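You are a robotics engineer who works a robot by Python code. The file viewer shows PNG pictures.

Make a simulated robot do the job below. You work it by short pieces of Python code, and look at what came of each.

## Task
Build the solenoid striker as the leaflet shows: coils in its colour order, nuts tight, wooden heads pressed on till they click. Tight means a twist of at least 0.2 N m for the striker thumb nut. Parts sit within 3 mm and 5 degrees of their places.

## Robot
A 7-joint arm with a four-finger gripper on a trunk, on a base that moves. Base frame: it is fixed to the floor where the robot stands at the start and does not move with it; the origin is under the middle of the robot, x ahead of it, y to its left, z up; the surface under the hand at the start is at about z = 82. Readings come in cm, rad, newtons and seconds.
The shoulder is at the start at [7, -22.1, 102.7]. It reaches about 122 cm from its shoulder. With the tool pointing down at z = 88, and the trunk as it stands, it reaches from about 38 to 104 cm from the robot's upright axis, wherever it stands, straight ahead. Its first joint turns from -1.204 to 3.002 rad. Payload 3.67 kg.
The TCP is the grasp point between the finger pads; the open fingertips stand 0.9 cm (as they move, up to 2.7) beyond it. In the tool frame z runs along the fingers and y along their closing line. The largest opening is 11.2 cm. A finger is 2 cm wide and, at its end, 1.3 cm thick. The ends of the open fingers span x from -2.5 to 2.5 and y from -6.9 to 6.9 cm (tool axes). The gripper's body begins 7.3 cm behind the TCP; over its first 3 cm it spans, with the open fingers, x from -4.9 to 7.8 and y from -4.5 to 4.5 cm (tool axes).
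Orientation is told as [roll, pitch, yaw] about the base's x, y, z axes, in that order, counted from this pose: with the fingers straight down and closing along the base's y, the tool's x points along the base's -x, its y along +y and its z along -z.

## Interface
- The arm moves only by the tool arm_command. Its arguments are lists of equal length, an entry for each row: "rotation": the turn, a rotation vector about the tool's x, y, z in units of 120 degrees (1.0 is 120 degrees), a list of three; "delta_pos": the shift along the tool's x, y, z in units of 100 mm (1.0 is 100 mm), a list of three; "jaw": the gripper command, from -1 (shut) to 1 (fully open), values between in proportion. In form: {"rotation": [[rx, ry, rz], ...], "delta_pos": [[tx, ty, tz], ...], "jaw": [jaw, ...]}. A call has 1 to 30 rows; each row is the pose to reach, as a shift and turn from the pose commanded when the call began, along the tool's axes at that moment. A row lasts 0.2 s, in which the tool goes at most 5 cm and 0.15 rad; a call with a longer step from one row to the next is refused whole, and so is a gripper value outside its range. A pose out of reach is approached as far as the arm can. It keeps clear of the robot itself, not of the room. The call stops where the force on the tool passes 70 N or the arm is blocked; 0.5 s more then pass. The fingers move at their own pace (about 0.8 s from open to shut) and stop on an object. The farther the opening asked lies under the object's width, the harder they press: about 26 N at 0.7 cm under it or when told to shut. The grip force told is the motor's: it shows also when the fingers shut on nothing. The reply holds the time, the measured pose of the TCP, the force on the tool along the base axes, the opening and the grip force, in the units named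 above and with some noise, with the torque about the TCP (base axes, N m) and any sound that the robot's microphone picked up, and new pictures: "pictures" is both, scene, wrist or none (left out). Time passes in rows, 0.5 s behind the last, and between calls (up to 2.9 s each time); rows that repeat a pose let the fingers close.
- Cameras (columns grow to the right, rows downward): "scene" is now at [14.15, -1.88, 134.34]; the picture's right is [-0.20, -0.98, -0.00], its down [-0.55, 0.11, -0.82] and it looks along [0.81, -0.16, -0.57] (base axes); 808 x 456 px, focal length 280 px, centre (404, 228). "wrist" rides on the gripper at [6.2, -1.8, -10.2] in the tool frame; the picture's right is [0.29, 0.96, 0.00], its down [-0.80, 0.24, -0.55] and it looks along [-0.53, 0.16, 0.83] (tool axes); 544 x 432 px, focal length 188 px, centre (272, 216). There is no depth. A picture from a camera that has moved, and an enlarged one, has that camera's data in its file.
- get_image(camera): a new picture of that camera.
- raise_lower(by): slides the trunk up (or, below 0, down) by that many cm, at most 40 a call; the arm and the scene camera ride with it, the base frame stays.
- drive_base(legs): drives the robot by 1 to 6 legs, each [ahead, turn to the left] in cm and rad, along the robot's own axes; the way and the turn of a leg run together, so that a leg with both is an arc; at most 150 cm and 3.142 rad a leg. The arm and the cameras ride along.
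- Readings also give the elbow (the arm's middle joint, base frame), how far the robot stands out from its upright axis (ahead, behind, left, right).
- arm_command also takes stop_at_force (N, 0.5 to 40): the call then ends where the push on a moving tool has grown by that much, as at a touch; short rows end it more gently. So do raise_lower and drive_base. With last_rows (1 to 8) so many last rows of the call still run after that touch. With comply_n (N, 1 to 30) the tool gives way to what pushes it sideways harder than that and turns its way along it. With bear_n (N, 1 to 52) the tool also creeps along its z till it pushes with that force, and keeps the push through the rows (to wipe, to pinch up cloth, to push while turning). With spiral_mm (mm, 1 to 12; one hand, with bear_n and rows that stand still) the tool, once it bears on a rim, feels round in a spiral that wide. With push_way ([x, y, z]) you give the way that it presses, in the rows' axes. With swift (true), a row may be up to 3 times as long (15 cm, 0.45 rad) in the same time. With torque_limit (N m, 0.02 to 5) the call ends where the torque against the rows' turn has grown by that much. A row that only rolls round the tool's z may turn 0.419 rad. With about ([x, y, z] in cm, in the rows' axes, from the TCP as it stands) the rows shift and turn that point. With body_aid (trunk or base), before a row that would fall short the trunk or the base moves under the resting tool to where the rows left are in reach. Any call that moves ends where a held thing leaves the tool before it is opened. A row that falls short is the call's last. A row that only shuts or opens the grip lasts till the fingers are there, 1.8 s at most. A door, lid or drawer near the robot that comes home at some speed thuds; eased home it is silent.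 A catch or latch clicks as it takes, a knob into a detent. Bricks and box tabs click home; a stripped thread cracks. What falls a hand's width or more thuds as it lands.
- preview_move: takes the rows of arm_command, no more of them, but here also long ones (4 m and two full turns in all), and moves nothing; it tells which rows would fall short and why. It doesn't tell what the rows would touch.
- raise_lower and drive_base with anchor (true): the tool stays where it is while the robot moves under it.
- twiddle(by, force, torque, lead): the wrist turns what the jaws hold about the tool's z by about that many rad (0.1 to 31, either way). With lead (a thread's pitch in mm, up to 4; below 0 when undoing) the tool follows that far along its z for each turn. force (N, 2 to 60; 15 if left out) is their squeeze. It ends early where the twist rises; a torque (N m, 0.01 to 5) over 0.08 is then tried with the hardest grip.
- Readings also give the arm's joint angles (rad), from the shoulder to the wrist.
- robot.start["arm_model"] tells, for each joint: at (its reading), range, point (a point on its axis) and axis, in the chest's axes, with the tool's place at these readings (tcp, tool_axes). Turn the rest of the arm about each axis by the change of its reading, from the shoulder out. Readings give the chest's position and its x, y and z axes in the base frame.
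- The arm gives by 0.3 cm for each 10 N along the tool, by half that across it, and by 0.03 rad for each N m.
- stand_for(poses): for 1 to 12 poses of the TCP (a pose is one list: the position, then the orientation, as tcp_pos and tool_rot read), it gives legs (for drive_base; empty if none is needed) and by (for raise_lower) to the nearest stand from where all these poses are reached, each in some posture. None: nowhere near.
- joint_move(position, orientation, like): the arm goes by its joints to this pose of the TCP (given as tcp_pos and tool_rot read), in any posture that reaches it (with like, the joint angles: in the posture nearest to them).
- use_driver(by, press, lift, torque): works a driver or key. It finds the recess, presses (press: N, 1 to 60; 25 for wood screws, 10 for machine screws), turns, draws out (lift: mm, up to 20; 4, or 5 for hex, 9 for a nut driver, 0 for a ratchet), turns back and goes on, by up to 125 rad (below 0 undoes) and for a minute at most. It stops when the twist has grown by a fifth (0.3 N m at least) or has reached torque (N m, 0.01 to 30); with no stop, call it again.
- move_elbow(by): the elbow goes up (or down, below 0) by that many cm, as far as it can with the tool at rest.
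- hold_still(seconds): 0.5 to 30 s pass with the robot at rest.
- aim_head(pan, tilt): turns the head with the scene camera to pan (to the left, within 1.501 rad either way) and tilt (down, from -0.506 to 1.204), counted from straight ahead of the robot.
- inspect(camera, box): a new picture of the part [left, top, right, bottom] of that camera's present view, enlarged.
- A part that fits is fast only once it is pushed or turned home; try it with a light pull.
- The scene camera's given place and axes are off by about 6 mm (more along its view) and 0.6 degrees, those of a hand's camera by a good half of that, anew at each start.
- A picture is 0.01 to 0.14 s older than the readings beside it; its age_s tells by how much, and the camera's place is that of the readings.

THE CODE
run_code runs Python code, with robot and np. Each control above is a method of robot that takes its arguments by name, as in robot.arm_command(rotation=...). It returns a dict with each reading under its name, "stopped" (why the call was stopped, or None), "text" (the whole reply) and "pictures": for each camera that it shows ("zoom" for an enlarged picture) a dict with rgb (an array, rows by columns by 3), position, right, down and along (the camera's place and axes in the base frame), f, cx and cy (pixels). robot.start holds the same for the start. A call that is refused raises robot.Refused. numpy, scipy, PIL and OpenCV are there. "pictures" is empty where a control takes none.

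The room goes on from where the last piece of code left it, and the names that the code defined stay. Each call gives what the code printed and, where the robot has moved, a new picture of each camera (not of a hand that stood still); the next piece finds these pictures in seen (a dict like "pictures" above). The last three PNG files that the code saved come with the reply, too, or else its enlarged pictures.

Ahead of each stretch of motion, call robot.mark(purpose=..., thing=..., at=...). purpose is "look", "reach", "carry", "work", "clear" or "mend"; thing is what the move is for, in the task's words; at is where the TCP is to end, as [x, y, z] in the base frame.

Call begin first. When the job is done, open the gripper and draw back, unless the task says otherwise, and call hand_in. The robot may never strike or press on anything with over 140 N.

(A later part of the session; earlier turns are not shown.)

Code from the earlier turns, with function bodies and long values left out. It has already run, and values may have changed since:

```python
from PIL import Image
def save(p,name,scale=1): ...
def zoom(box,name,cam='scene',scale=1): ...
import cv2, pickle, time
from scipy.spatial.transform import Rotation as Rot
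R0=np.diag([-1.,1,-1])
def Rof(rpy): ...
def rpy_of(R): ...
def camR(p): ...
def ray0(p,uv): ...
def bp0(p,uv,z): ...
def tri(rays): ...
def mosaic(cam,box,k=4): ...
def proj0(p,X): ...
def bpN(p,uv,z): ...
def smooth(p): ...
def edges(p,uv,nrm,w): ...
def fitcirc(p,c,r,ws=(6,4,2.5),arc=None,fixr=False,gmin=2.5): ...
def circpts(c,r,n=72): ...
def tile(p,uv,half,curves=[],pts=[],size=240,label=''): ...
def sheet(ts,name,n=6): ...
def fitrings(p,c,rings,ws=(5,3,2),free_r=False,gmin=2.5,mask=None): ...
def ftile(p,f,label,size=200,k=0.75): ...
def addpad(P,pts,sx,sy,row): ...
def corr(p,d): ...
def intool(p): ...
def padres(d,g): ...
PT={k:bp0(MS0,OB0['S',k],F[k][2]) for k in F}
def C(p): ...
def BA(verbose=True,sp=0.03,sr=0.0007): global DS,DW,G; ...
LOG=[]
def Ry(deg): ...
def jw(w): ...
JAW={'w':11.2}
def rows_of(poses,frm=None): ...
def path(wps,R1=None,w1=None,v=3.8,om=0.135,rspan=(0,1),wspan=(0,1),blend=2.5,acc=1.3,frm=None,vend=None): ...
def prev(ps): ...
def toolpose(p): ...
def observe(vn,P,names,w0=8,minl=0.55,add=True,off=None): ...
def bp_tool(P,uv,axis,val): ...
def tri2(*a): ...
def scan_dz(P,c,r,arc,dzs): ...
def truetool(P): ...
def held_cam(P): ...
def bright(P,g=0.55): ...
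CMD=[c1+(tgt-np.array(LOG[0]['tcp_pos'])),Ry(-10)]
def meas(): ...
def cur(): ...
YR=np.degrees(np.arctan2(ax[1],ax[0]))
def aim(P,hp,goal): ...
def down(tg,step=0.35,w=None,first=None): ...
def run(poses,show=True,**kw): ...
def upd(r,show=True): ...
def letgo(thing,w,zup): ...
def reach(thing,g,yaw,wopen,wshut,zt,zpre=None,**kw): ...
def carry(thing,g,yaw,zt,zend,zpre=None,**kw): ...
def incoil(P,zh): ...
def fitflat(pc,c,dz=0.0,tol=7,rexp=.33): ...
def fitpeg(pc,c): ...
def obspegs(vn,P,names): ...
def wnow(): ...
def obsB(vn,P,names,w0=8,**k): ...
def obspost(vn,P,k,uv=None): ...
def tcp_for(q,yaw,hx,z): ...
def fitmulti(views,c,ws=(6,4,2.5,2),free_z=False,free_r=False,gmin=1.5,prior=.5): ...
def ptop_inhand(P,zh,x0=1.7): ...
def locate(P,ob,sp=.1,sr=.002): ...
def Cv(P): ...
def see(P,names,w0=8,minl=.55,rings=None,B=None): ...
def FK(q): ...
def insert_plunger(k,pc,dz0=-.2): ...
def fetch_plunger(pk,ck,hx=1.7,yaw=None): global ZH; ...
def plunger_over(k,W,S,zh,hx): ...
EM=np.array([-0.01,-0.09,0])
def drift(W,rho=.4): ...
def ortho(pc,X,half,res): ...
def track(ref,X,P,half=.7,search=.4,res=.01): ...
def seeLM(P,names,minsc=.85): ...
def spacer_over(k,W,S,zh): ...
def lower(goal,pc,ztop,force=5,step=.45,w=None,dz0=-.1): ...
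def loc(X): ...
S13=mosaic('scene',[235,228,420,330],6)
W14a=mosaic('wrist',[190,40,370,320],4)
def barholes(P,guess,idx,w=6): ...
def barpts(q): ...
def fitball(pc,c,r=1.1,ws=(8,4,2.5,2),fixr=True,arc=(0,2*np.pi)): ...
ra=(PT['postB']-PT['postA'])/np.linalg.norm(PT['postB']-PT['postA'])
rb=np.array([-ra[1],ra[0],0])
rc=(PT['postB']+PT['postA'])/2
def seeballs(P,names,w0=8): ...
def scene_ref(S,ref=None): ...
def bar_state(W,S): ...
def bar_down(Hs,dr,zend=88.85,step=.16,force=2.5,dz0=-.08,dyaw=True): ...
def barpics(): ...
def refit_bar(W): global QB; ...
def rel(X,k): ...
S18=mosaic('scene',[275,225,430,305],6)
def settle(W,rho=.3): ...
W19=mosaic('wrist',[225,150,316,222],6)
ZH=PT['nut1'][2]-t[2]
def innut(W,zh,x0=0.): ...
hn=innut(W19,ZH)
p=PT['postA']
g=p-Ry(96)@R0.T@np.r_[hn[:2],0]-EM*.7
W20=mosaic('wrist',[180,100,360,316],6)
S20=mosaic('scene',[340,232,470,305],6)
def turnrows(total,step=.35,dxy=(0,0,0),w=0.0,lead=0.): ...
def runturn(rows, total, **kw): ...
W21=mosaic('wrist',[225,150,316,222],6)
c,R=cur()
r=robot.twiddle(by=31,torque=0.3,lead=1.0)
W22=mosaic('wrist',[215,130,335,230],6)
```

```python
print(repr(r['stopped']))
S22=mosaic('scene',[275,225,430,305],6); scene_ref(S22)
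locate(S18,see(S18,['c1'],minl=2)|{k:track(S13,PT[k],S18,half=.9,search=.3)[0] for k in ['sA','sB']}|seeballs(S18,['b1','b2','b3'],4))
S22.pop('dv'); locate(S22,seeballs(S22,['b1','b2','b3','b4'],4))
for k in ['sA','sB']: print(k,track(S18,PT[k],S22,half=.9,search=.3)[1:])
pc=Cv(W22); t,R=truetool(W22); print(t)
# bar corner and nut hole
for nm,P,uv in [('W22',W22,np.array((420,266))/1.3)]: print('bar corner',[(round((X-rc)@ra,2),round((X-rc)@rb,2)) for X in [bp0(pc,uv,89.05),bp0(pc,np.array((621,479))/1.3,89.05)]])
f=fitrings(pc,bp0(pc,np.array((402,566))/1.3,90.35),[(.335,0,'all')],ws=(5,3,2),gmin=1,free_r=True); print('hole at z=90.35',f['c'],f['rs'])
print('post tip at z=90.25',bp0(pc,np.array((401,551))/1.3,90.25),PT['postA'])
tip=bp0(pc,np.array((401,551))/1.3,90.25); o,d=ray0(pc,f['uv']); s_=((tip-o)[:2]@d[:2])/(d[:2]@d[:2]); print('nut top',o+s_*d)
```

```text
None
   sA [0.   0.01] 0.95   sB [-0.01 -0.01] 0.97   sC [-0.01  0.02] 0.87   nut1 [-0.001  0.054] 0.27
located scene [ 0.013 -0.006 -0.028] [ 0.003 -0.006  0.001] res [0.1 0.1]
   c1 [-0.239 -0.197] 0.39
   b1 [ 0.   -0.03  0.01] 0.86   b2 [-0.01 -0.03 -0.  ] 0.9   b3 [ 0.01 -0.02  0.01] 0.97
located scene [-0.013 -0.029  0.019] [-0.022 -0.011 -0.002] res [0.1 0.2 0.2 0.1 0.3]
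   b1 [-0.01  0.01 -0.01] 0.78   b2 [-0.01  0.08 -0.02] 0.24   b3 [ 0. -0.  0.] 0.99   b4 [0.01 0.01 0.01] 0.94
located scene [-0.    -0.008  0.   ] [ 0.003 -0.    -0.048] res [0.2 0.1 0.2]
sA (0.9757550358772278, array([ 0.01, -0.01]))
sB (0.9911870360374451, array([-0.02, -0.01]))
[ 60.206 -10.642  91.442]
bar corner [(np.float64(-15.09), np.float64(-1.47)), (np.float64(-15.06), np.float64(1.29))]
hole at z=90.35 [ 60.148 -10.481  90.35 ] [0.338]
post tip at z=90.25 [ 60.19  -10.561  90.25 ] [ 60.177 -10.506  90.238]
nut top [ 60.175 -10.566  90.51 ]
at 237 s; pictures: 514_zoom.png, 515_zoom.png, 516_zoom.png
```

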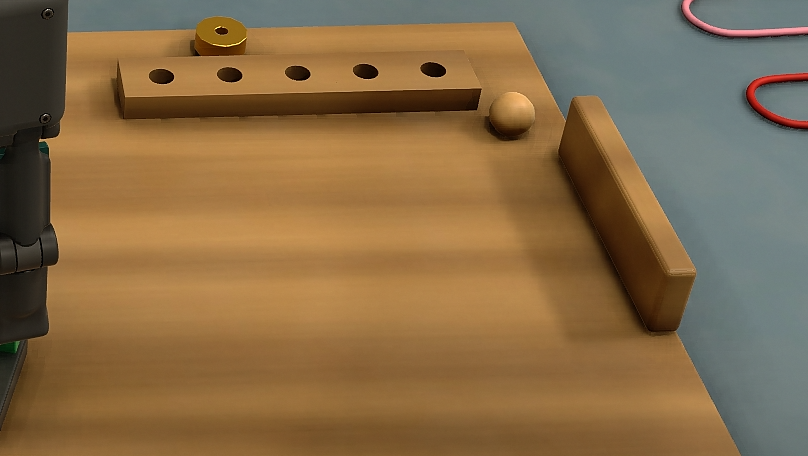

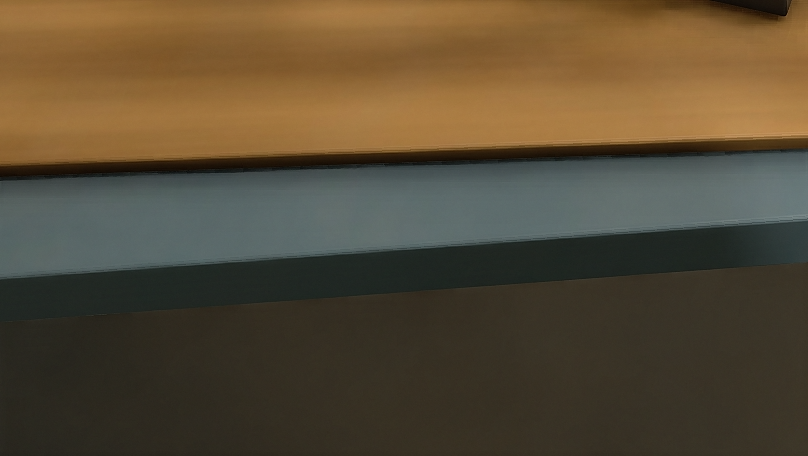

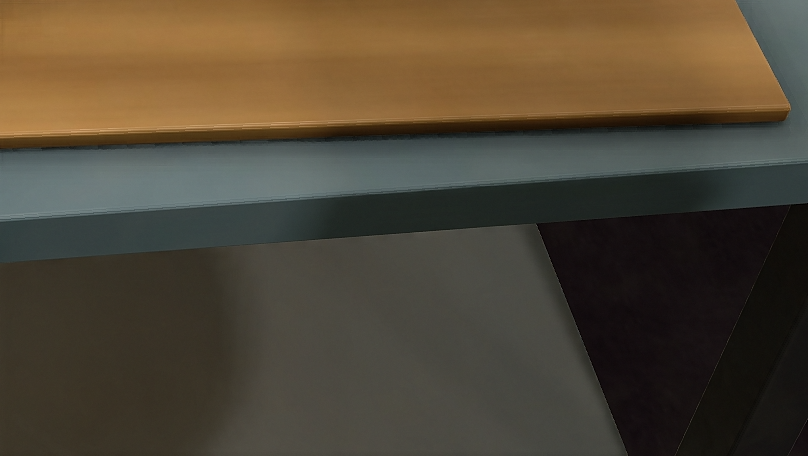

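```python
def twid(by,torque=.3,lead=1.0,**k):
    r=robot.twiddle(by=by,torque=torque,lead=lead,**k); upd(r); CMD[:]=meas(); JAW['w']=r['width']; return r
r=twid(17)
zoom([370,250,430,300],'s.png'); W23=mosaic('wrist',[215,130,335,230],6); save(W23,'w.png',1.3)
```

```text
t 260.5 tcp [60.25, -10.57, 91.25] rot [0.   0.06 6.65] F [0.6, 0.1, -0.1] T [-0.02, 0.01, 0.03] w 3.51 g 0.1
    ['mean force: [-0.25, 0.34, -0.35]', 'fingers rolled: 4.276', 'strokes: 4', 'stopped: the twist at the wrist rose to the torque asked for']
at 261 s; pictures: scene, wrist, s.png, w.png
```

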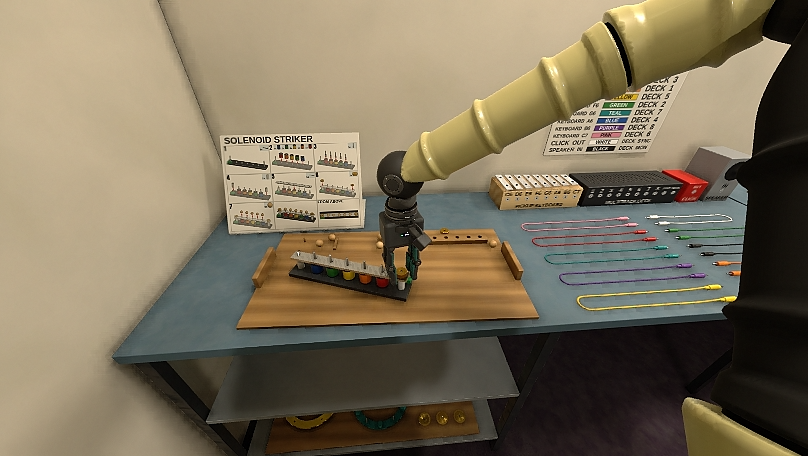

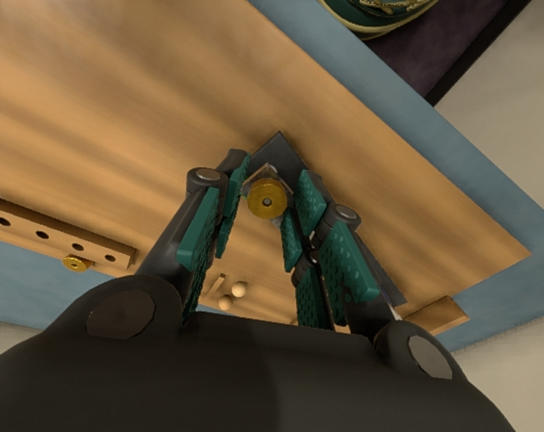

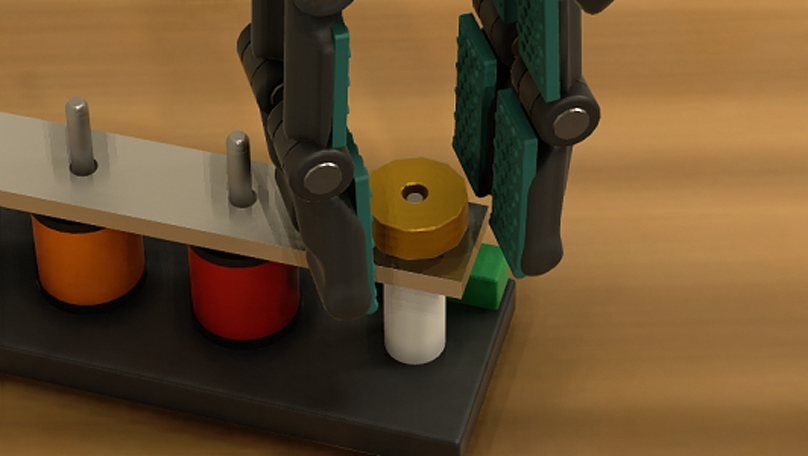

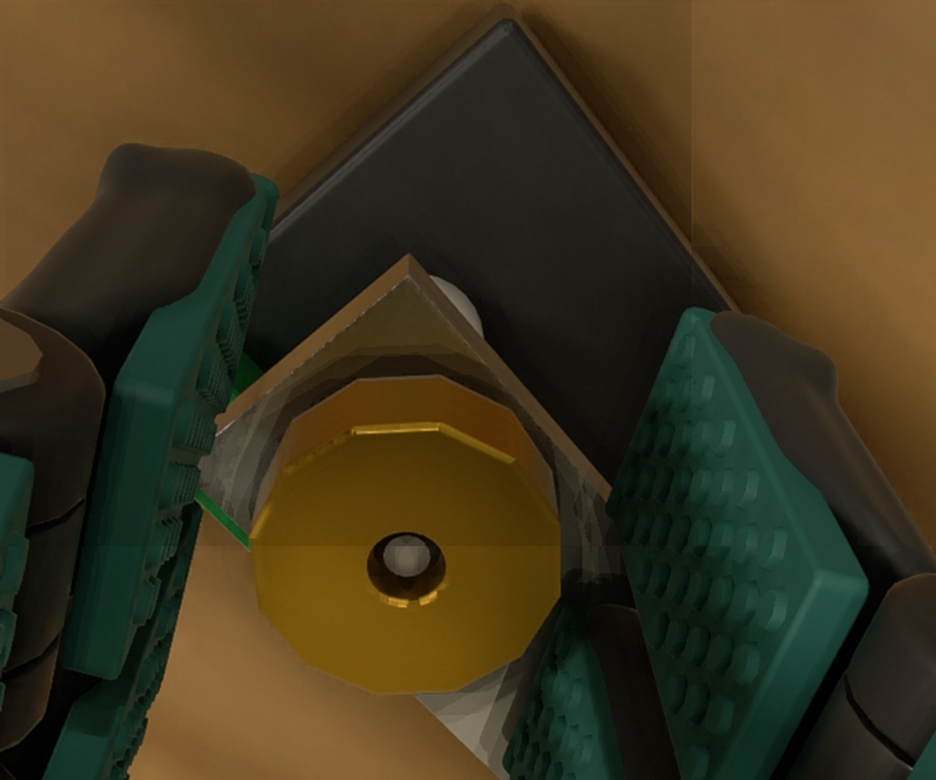

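```python
c,R=cur(); CMD[1]=Ry(6.65); robot.mark(purpose='clear',thing='thumb nut',at=[c[0],c[1],95])
g=tcp_for(PT['nut2'],8.2,1.6,87.9)-EM*.7
robot.mark(purpose='reach',thing='thumb nut',at=[g[0],g[1],86.0])
r=run(path([[c[0],c[1],95.8],[g[0],g[1],94],g],Ry(8.2),3.6,rspan=(.2,.75),wspan=(.25,.7)))
W24=mosaic('wrist',[180,80,360,224],6); save(W24,'w.png'); S24=mosaic('scene',[275,225,470,305],6); save(S24,'s.png',1.3)
locate(W24,see(W24,['nut2'],w0=12,rings={'nut2':[(.335,0,'all')]})); t,R=truetool(W24); print('nut in tool',R.T@(PT['nut2']-t),'err',t-CMD[0])
```

```text
t 264.0 tcp [82.4, -27.96, 87.85] rot [-0.11 -0.29  7.91] F [1.0, -0.6, 0.0] T [0.01, 0.0, -0.01] w 3.51 g 0.1
   nut2 [0.009 0.02 ] 1.00
located wrist [-0.013 -0.014 -0.003] [ 0.004 -0.004 -0.001] res [0.]
nut in tool [1.576 0.06  2.781] err [-0.033 -0.131 -0.1  ]
at 264 s; pictures: scene, wrist, w.png, s.png
```

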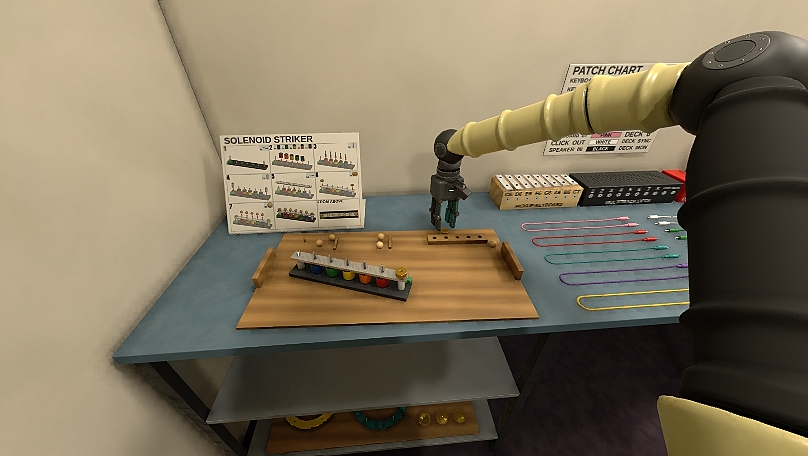

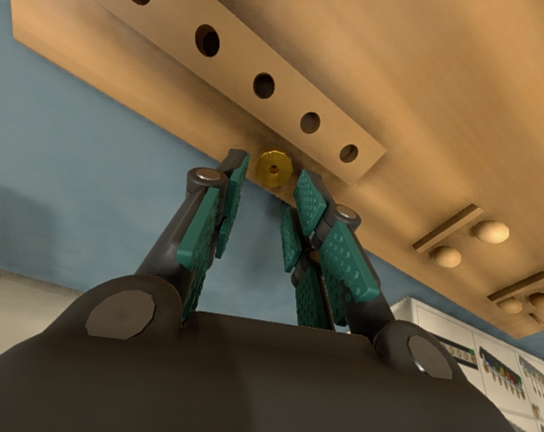

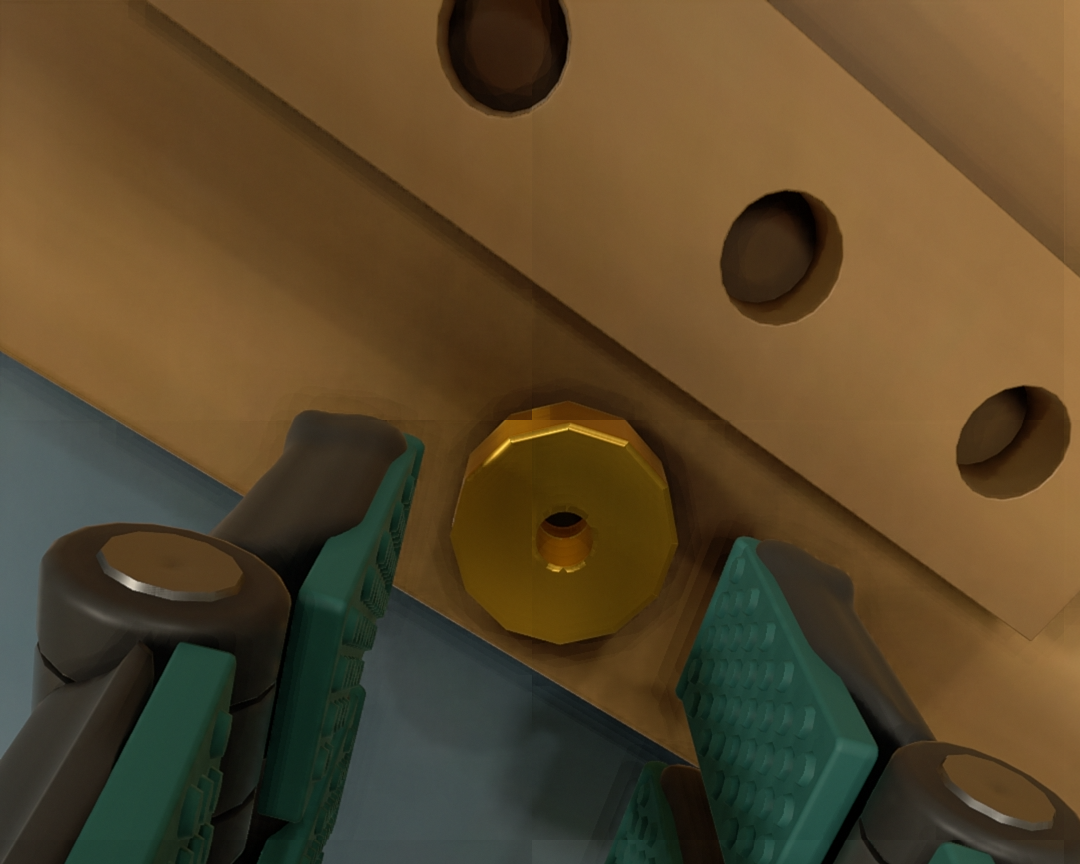

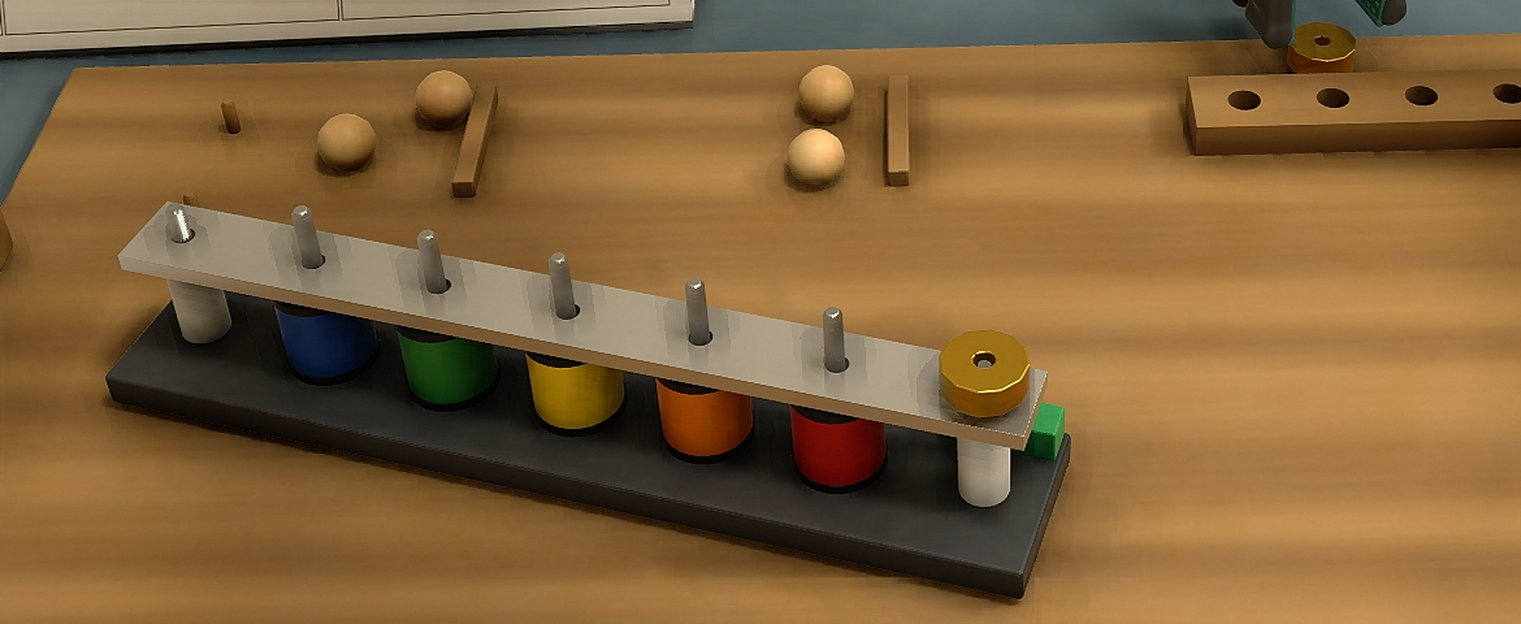

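```python
e=settle(W24); tg=tcp_for(PT['nut2'],8.2,1.6,86.0)-e; c,R=cur()
r=run([(np.r_[tg[:2],z],R,3.5) for z in np.linspace(c[2]-.35,tg[2],5)],stop_at_force=3); assert not r['stopped']
r=run([(cur()[0],R,0.0)]); assert 2.4<r['width']<2.8
W25=mosaic('wrist',[228,135,319,207],6); save(W25,'w.png',1.3)
t=toolpose(W25)[0]; ZH=PT['nut2'][2]-t[2]; hn=innut(W25,ZH,1.6)
p=PT['postB']; g=p-Ry(YR)@R0.T@np.r_[hn[:2],0]-EM*.7; g[2]=90.25+1.33+.55-ZH
r=carry('thumb nut',g,YR,94.8,91.8,zpre=95.8)
W26=mosaic('wrist',[225,20,355,212],6); S26=mosaic('scene',[270,225,404,300],6); save(W26,'w.png'); save(S26,'s.png',1.5); hn=innut(W26,ZH,1.6)
```

```text
t 265.7 tcp [82.27, -27.65, 85.87] rot [-0.11 -0.29  7.91] F [-0.1, 0.4, 0.3] T [-0.02, -0.01, 0.0] w 3.51 g 0.0
t 266.2 tcp [82.23, -27.54, 85.87] rot [-0.11 -0.29  7.91] F [0.2, -0.8, -0.5] T [0.0, -0.01, 0.0] w 2.69 g 25.7
    ['mean force: [-0.03, 0.12, 0.06]']
nut in hand [-1.501  0.042 -0.924] [0.336] 0.6938775510204082
t 270.8 tcp [72.98, 14.83, 92.93] rot [ 0.    0.06 63.14] F [0.7, 0.0, -0.9] T [0.02, -0.01, -0.01] w 2.69 g 26.0
nut in hand [-1.431  0.031 -0.924] [0.335] 0.9795918367346939
at 271 s; pictures: scene, wrist, w.png, s.png, fit.png
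```

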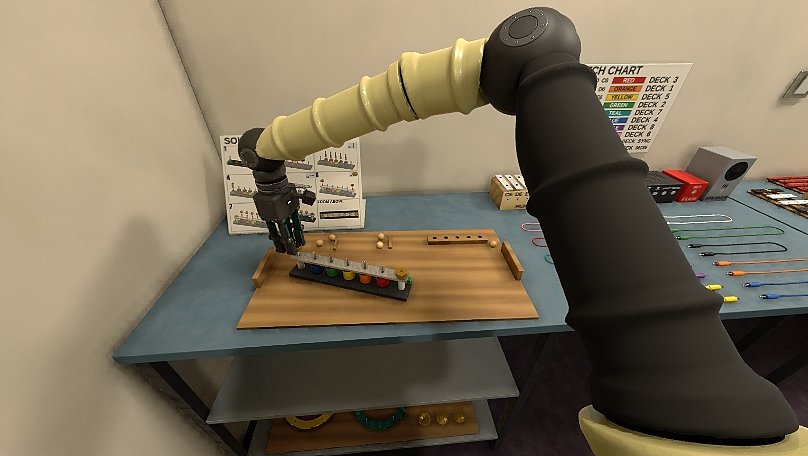

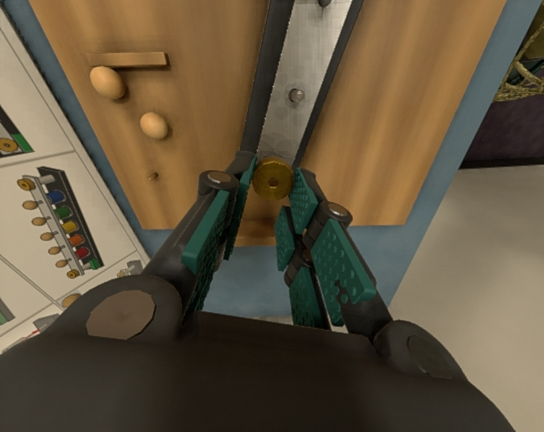

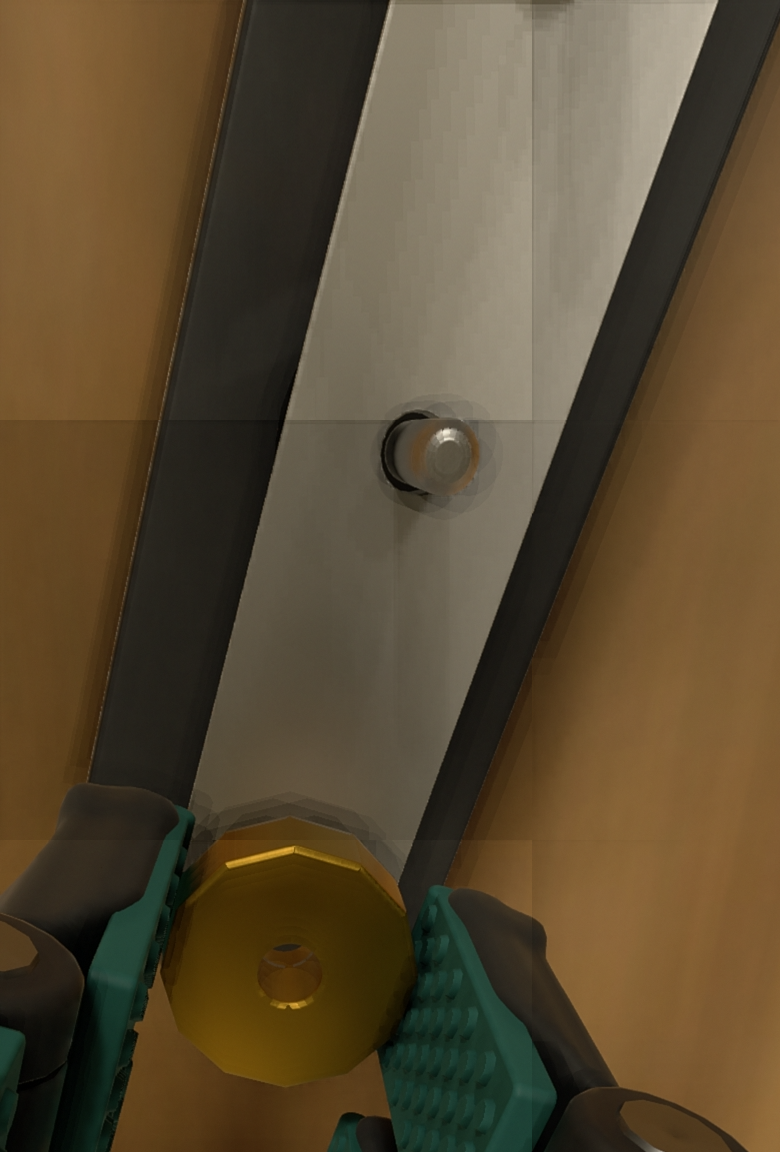

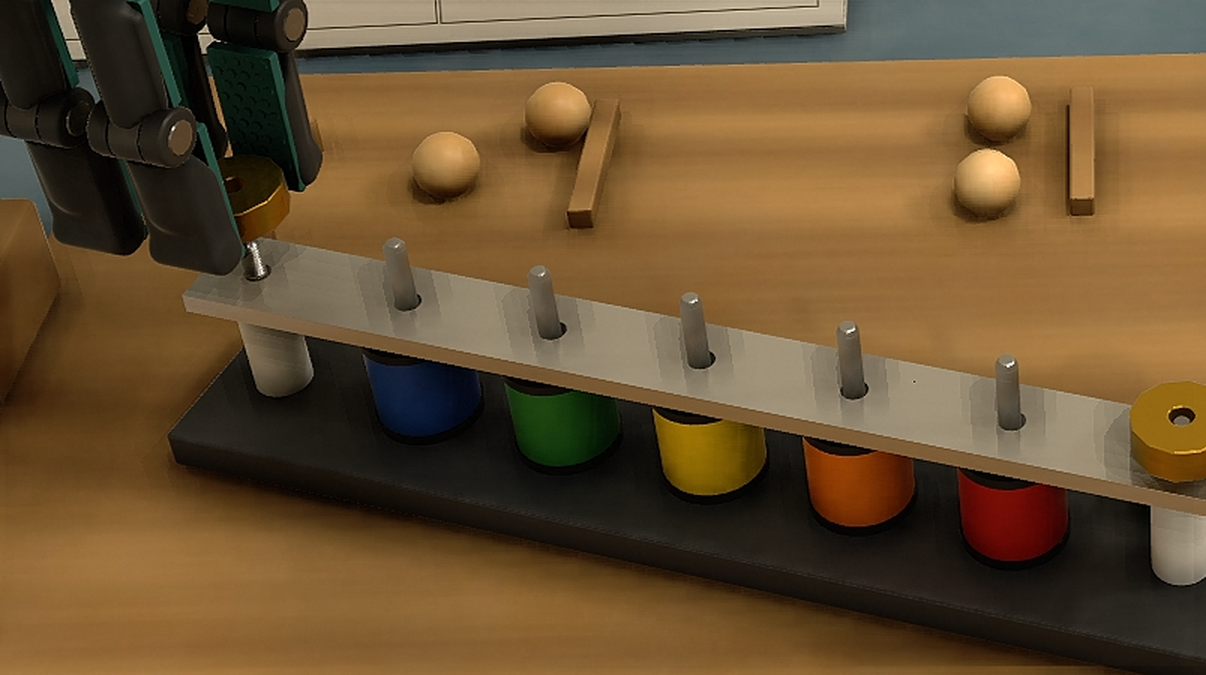

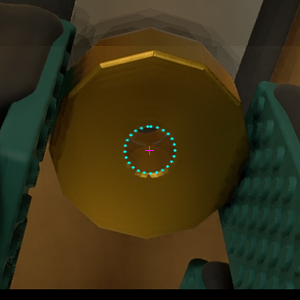

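```python
S26.pop('dv',None); locate(S26,seeballs(S26,['b1','b2','b3','b4'],4)); print('plate',track(S18,PT['sB'],S26,half=.9,search=.3)[1:])
e=settle(W26); print('err',truetool(W26)[0]-CMD[0]); c,R=cur(); tg=PT['postB']-R@R0.T@np.r_[hn[:2],0]-e; print(tg-c)
z1=89.15+1.33-ZH
r=run([(np.r_[tg[:2],z],R,0.0) for z in np.linspace(c[2]-.15,z1,9)],stop_at_force=4)
t=toolpose(wnow())[0]; print(t,'nut bottom',t[2]+ZH-1.33)
zoom([275,230,335,280],'s.png'); W27=mosaic('wrist',[228,135,319,207],6); save(W27,'w.png',1.3); hn=innut(W27,ZH,1.45)
```

```text
b1 [0.01 0.02 0.01] 0.92   b2 [ 0.    0.01 -0.  ] 0.93   b3 [0.01 0.01 0.01] 0.94   b4 [0.01 0.02 0.02] 0.92
located scene [0.002 0.003 0.005] [-0.002  0.009 -0.02 ] res [0.1 0.2 0.1 0.2]
plate (0.964631974697113, array([-0.06, -0.03]))
err [-0.123 -0.225 -0.033]
[-0.005  0.01  -2.806]
t 273.3 tcp [72.98, 14.84, 91.57] rot [ 0.    0.06 63.14] F [-0.9, 0.1, 0.3] T [0.04, 0.01, -0.02] w 2.69 g 26.1
    ["stopped in row 9: the force on the tool changed by as much as was asked; the commanded pose now lies on the row's line, as far along as the tool got"]
   cmd now [73.005 14.925 91.57 ]
[72.939 14.838 91.69 ] nut bottom 89.4357935552032
nut in hand [-1.421  0.014 -0.924] [0.333] 1.0
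at 273 s; pictures: scene, wrist, s.png, w.png, fit.png
```

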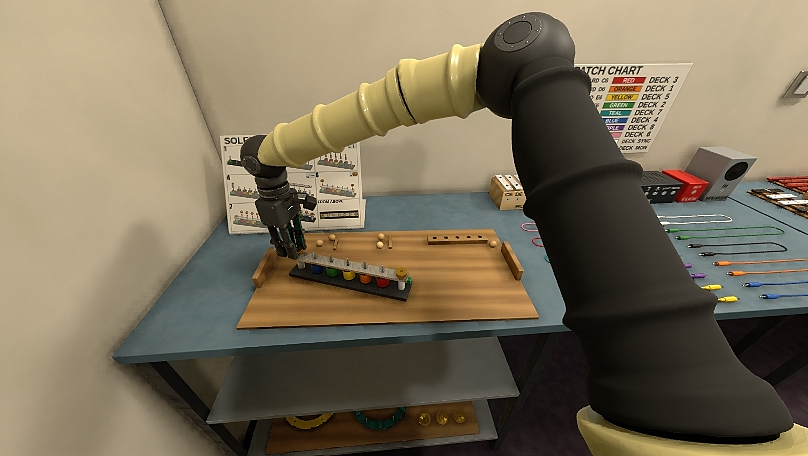

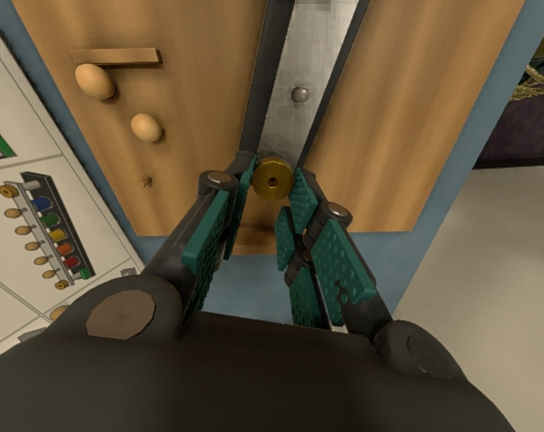

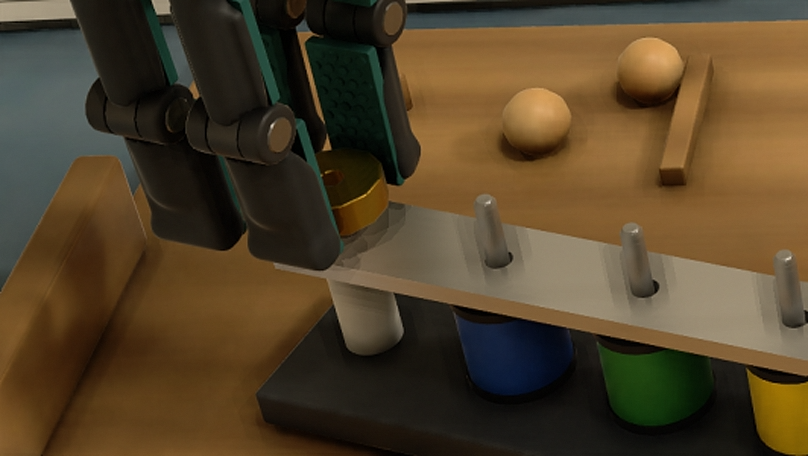

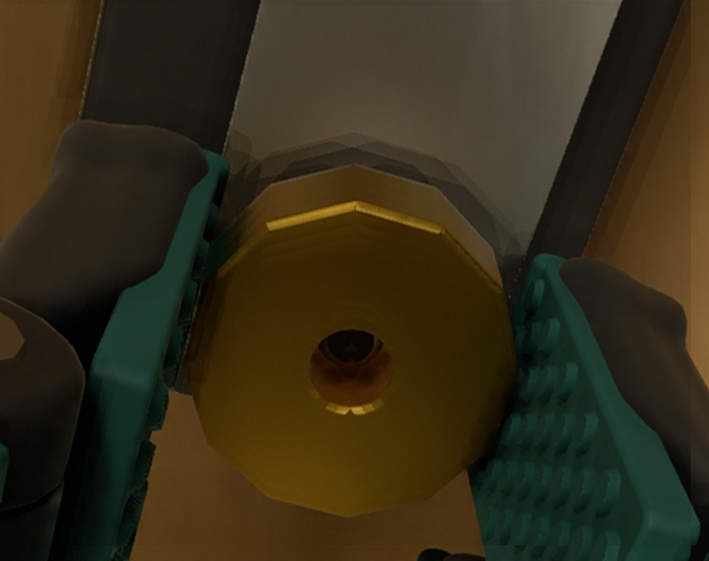

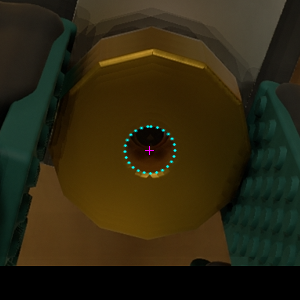

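```python
c,R=cur(); tg=c+R@R0.T@np.r_[hn[:2],0]+[-.02,0,.1]
robot.mark(purpose='work',thing='thumb nut',at=[tg[0],tg[1],91.3])
r=run([(c,R,3.5)]+[(c+(tg-c)*u,R,3.5) for u in (.25,.7,1)])
W28=mosaic('wrist',[228,150,319,222],6); zh=ZH-.1; hn2=innut(W28,zh)
assert np.linalg.norm(hn2[:2])<.25
r=twid(31)
zoom([275,230,335,280],'s.png'); W29=mosaic('wrist',[215,130,335,230],6); save(W29,'w.png',1.3)
```

```text
t 274.7 tcp [72.41, 13.72, 91.68] rot [ 0.06  0.06 63.03] F [-0.4, 0.4, 0.3] T [-0.03, -0.02, 0.02] w 3.53 g 0.2
nut in hand [-0.094 -0.121 -1.024] [0.336] 1.0
t 335.6 tcp [72.35, 13.64, 91.18] rot [ -0.34   0.74 -77.64] F [0.1, 0.5, 0.1] T [-0.03, -0.01, 0.0] w 3.54 g 0.1
    ['mean force: [0.06, -0.39, -0.18]', 'fingers rolled: 18.151', 'strokes: 7']
at 336 s; pictures: scene, wrist, fit.png, s.png, w.png
```

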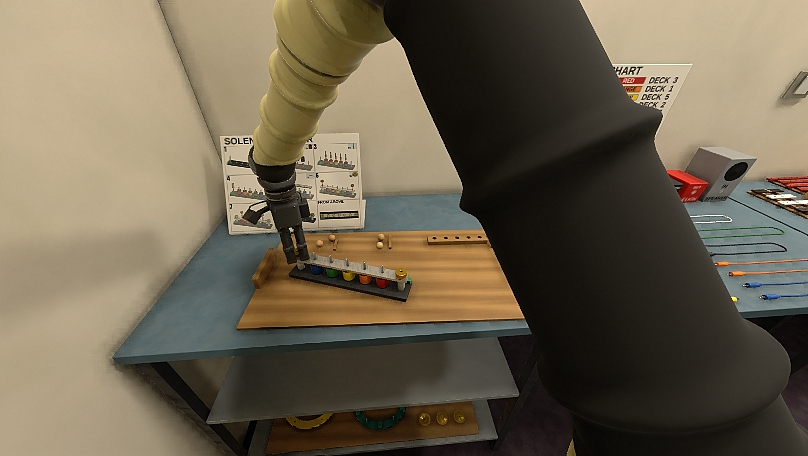

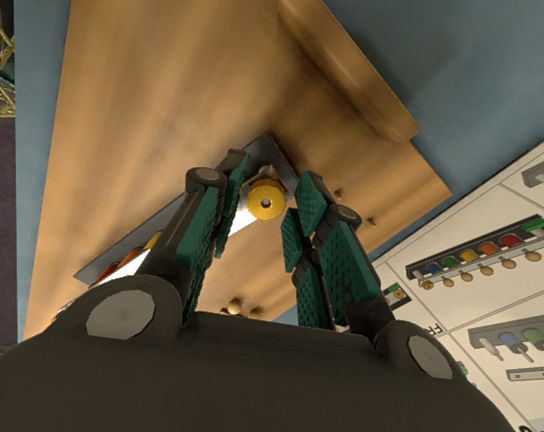

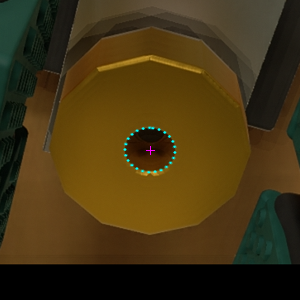

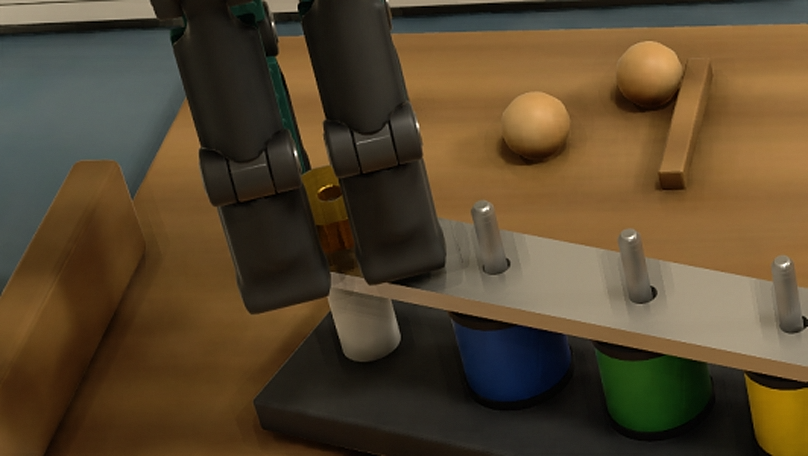

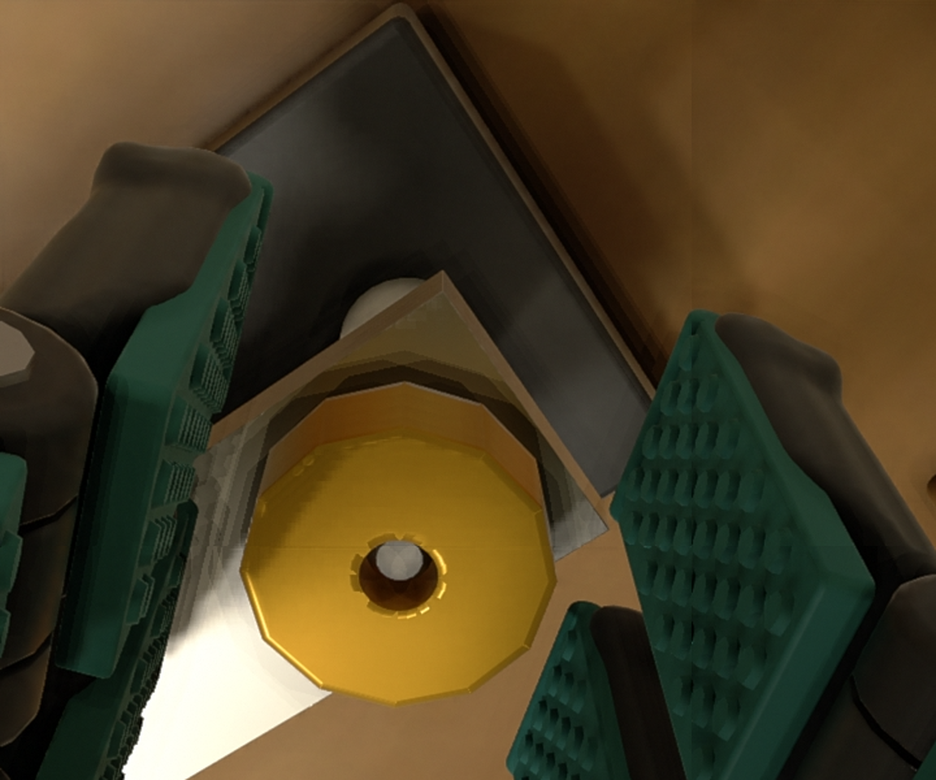

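```python
c,R=cur(); r=run([(c+[0,0,.27],Ry(-77.6),3.54)])
r=twid(17)
zoom([275,230,335,280],'s.png'); W30=mosaic('wrist',[215,130,335,230],6); save(W30,'w.png',1.3)
```

```text
t 336.3 tcp [72.27, 13.61, 91.35] rot [ -0.11   0.17 -77.69] F [-0.4, -0.6, 0.5] T [-0.01, -0.02, 0.0] w 3.54 g 0.1
t 381.8 tcp [72.28, 13.63, 91.08] rot [-0.17  0.29 77.23] F [-0.1, -0.2, -0.8] T [-0.02, 0.0, 0.0] w 3.43 g 0.0
    ['mean force: [0.01, 0.12, 0.14]', 'fingers rolled: 7.627', 'strokes: 5', 'stopped: the twist at the wrist rose to the torque asked for']
at 382 s; pictures: scene, wrist, s.png, w.png
```

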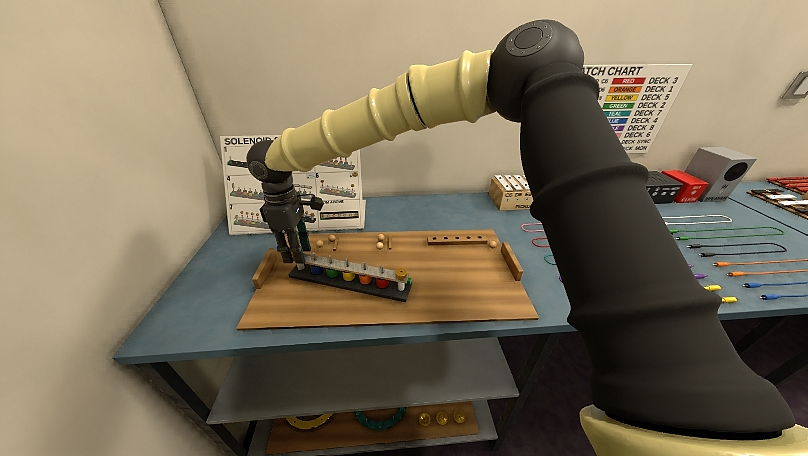

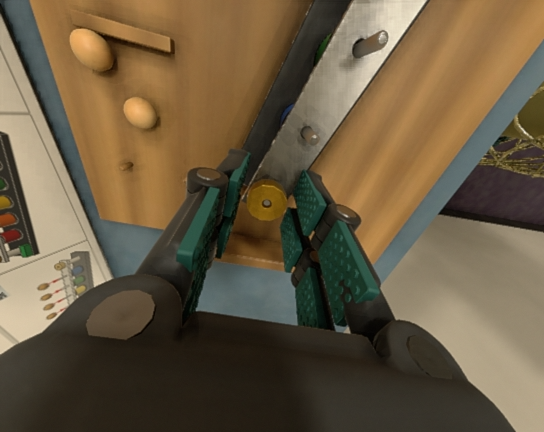

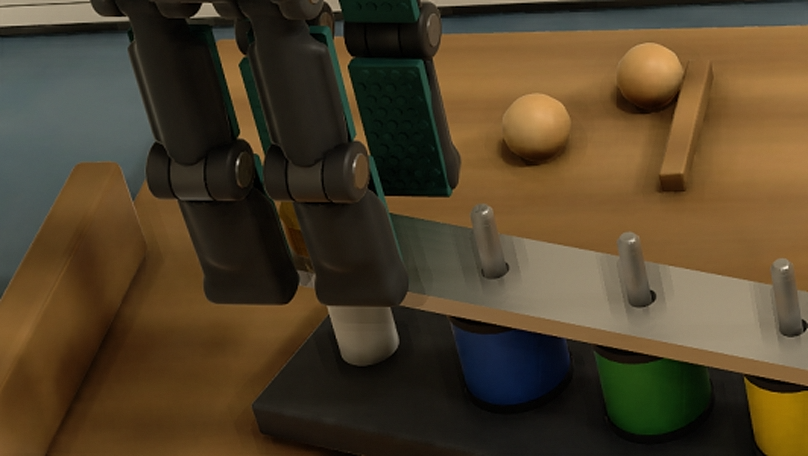

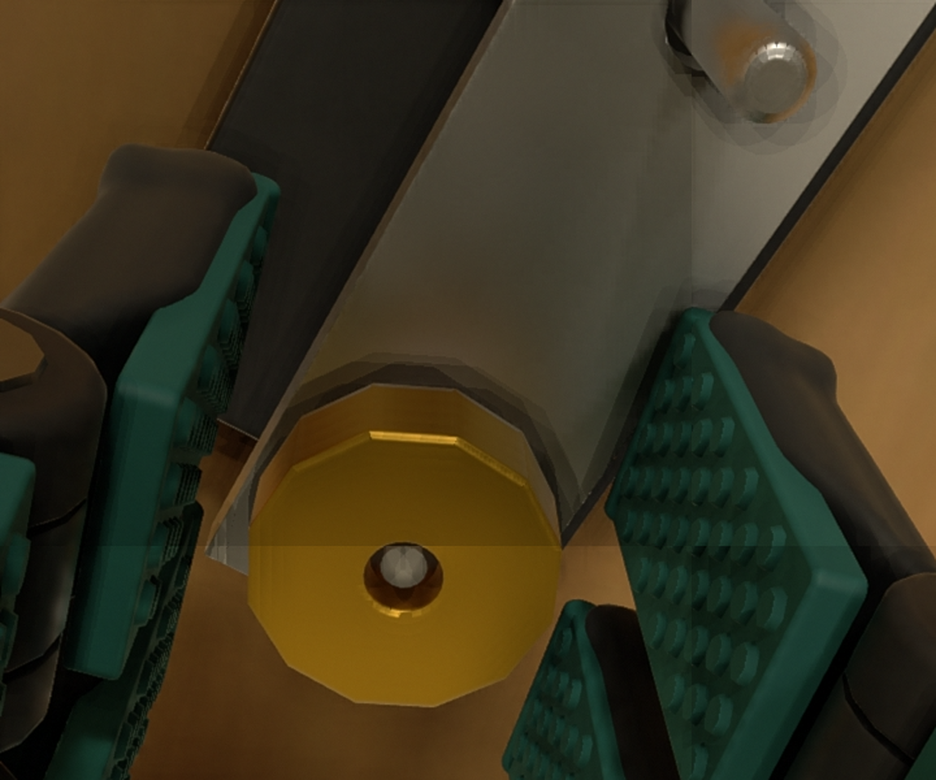

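```python
def lineedge(P,a,b,w=5):
    a=np.array(a)/1.3;b=np.array(b)/1.3; t=np.linspace(0,1,40)[:,None]; uv=a+(b-a)*t; T=(b-a)/np.linalg.norm(b-a); N=np.tile([T[1],-T[0]],(40,1)); e,g=edges(P,uv,N,w); return e[g>1.5]
def barz(P,l,r_):
    hc=held_cam(P); e1=lineedge(P,*l); e2=lineedge(P,*r_); out=[]
    for z in (-2.4,-2.2,-2.0):
        A=bpN(hc,e1,z)[:,:2]; B=bpN(hc,e2,z)[:,:2]; u=np.linalg.svd(A-A.mean(0))[2][1]; u2=np.linalg.svd(B-B.mean(0))[2][1]; u=u+u2*np.sign(u@u2); u/=np.linalg.norm(u); out.append(abs(np.median(A@u)-np.median(B@u)))
    return out,np.vstack([e1,e2])
Wb=mosaic('wrist',[230,60,380,200],6)
o,e=barz(W30,((513,8),(330,345)),((925,10),(730,295))); print(o)
im=W30['rgb'].copy()
for q in e: cv2.circle(im,(int(q[0]),int(q[1])),1,(0,255,255),-1)
Image.fromarray(im).resize((1440,1200)).save('w.png')
def nutz(P,zh):
    hc=held_cam(P); f=fitrings(hc,[0,0,zh],[(.335,0,'all')],ws=(12,6,3,2),gmin=1); g=fitrings(hc,f['c'],[(1.33,0,(0,1.5))],ws=(5,3),gmin=1,free_r=True); return g['c'],g['rs'],g['inl']
for n,P in [('W19',W19),('W23',W23),('W30',W30),('W29',W29)]: print(n,nutz(P,-1.0))
print('reference width',bpN(held_cam(W14a),(362.5,86.5),-1.474),bpN(held_cam(W14a),(573.5,170),-1.474))
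print(toolpose(W30)[0],toolpose(W23)[0],toolpose(W19)[0])
```

```text
[np.float64(2.876659835014838), np.float64(2.8304175207754447), np.float64(2.7841752065360517)]
W19 (array([-0.097,  0.012, -1.   ]), array([1.303]), 0.7083333333333334)
W23 (array([ 0.096,  0.069, -1.   ]), array([1.343]), 0.7083333333333334)
W30 (array([ 0.026, -0.046, -1.   ]), array([1.358]), 0.4166666666666667)
W29 (array([-0.016,  0.012, -1.   ]), array([1.356]), 0.4166666666666667)
reference width [[-7.196 -1.366 -1.474]] [[-7.19   1.417 -1.474]]
[72.264 13.64  91.062] [ 60.111 -10.505  91.148] [84.86   1.715 86.236]
at 382 s; pictures: w.png
```

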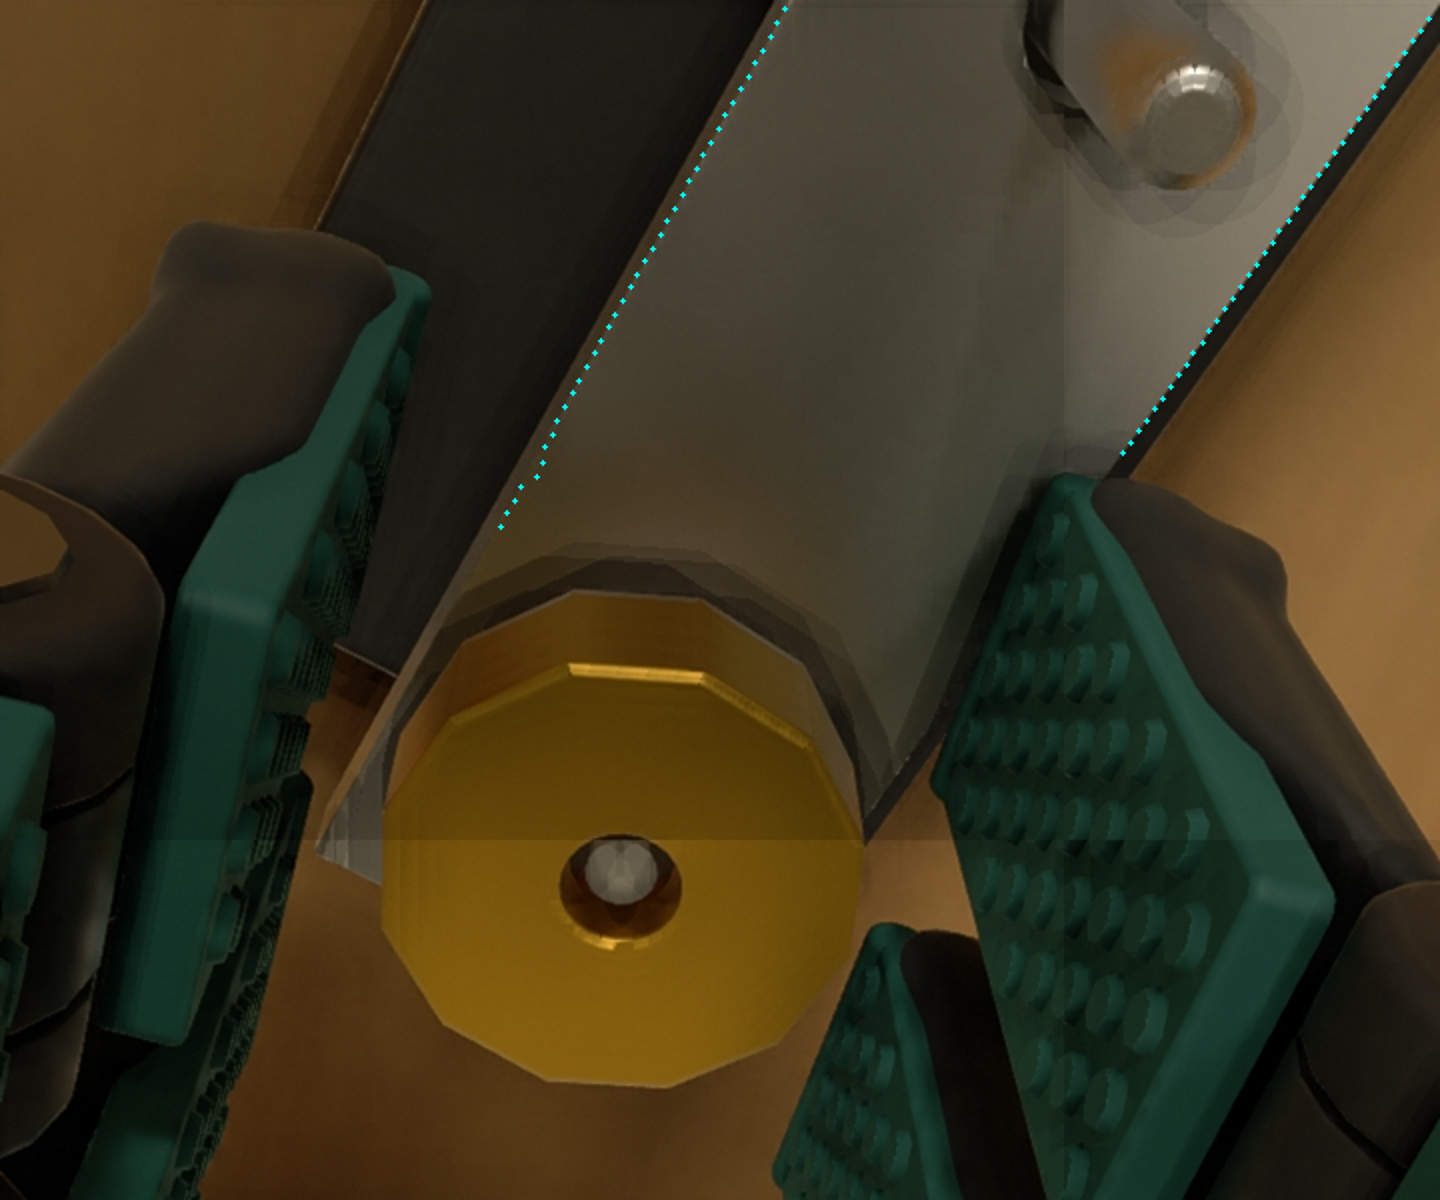

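```python
c,R=cur(); r=run([(c+[0,-.04,.38],Ry(77.2),3.43)])
r=twid(1.5,torque=.3)
W31=mosaic('wrist',[215,130,335,230],6); save(W31,'w.png',1.3); print(nutz(W31,-1.0),toolpose(W31)[0])
```

```text
t 382.5 tcp [72.19, 13.68, 91.4] rot [-0.17  0.29 77.23] F [0.2, 0.8, 0.6] T [0.01, 0.01, 0.01] w 3.43 g 0.1
t 392.2 tcp [72.12, 13.68, 91.43] rot [ 0.29 -0.17 61.94] F [-0.4, -0.2, -0.2] T [-0.01, -0.03, 0.01] w 3.43 g 0.1
    ['mean force: [-0.14, 0.24, 0.07]', 'fingers rolled: 0.017', 'strokes: 2', 'stopped: the twist at the wrist rose to the torque asked for']
(array([-0.014,  0.017, -1.   ]), array([1.296]), 0.7916666666666666) [72.094 13.69  91.565]
at 392 s; pictures: scene, wrist, w.png
```

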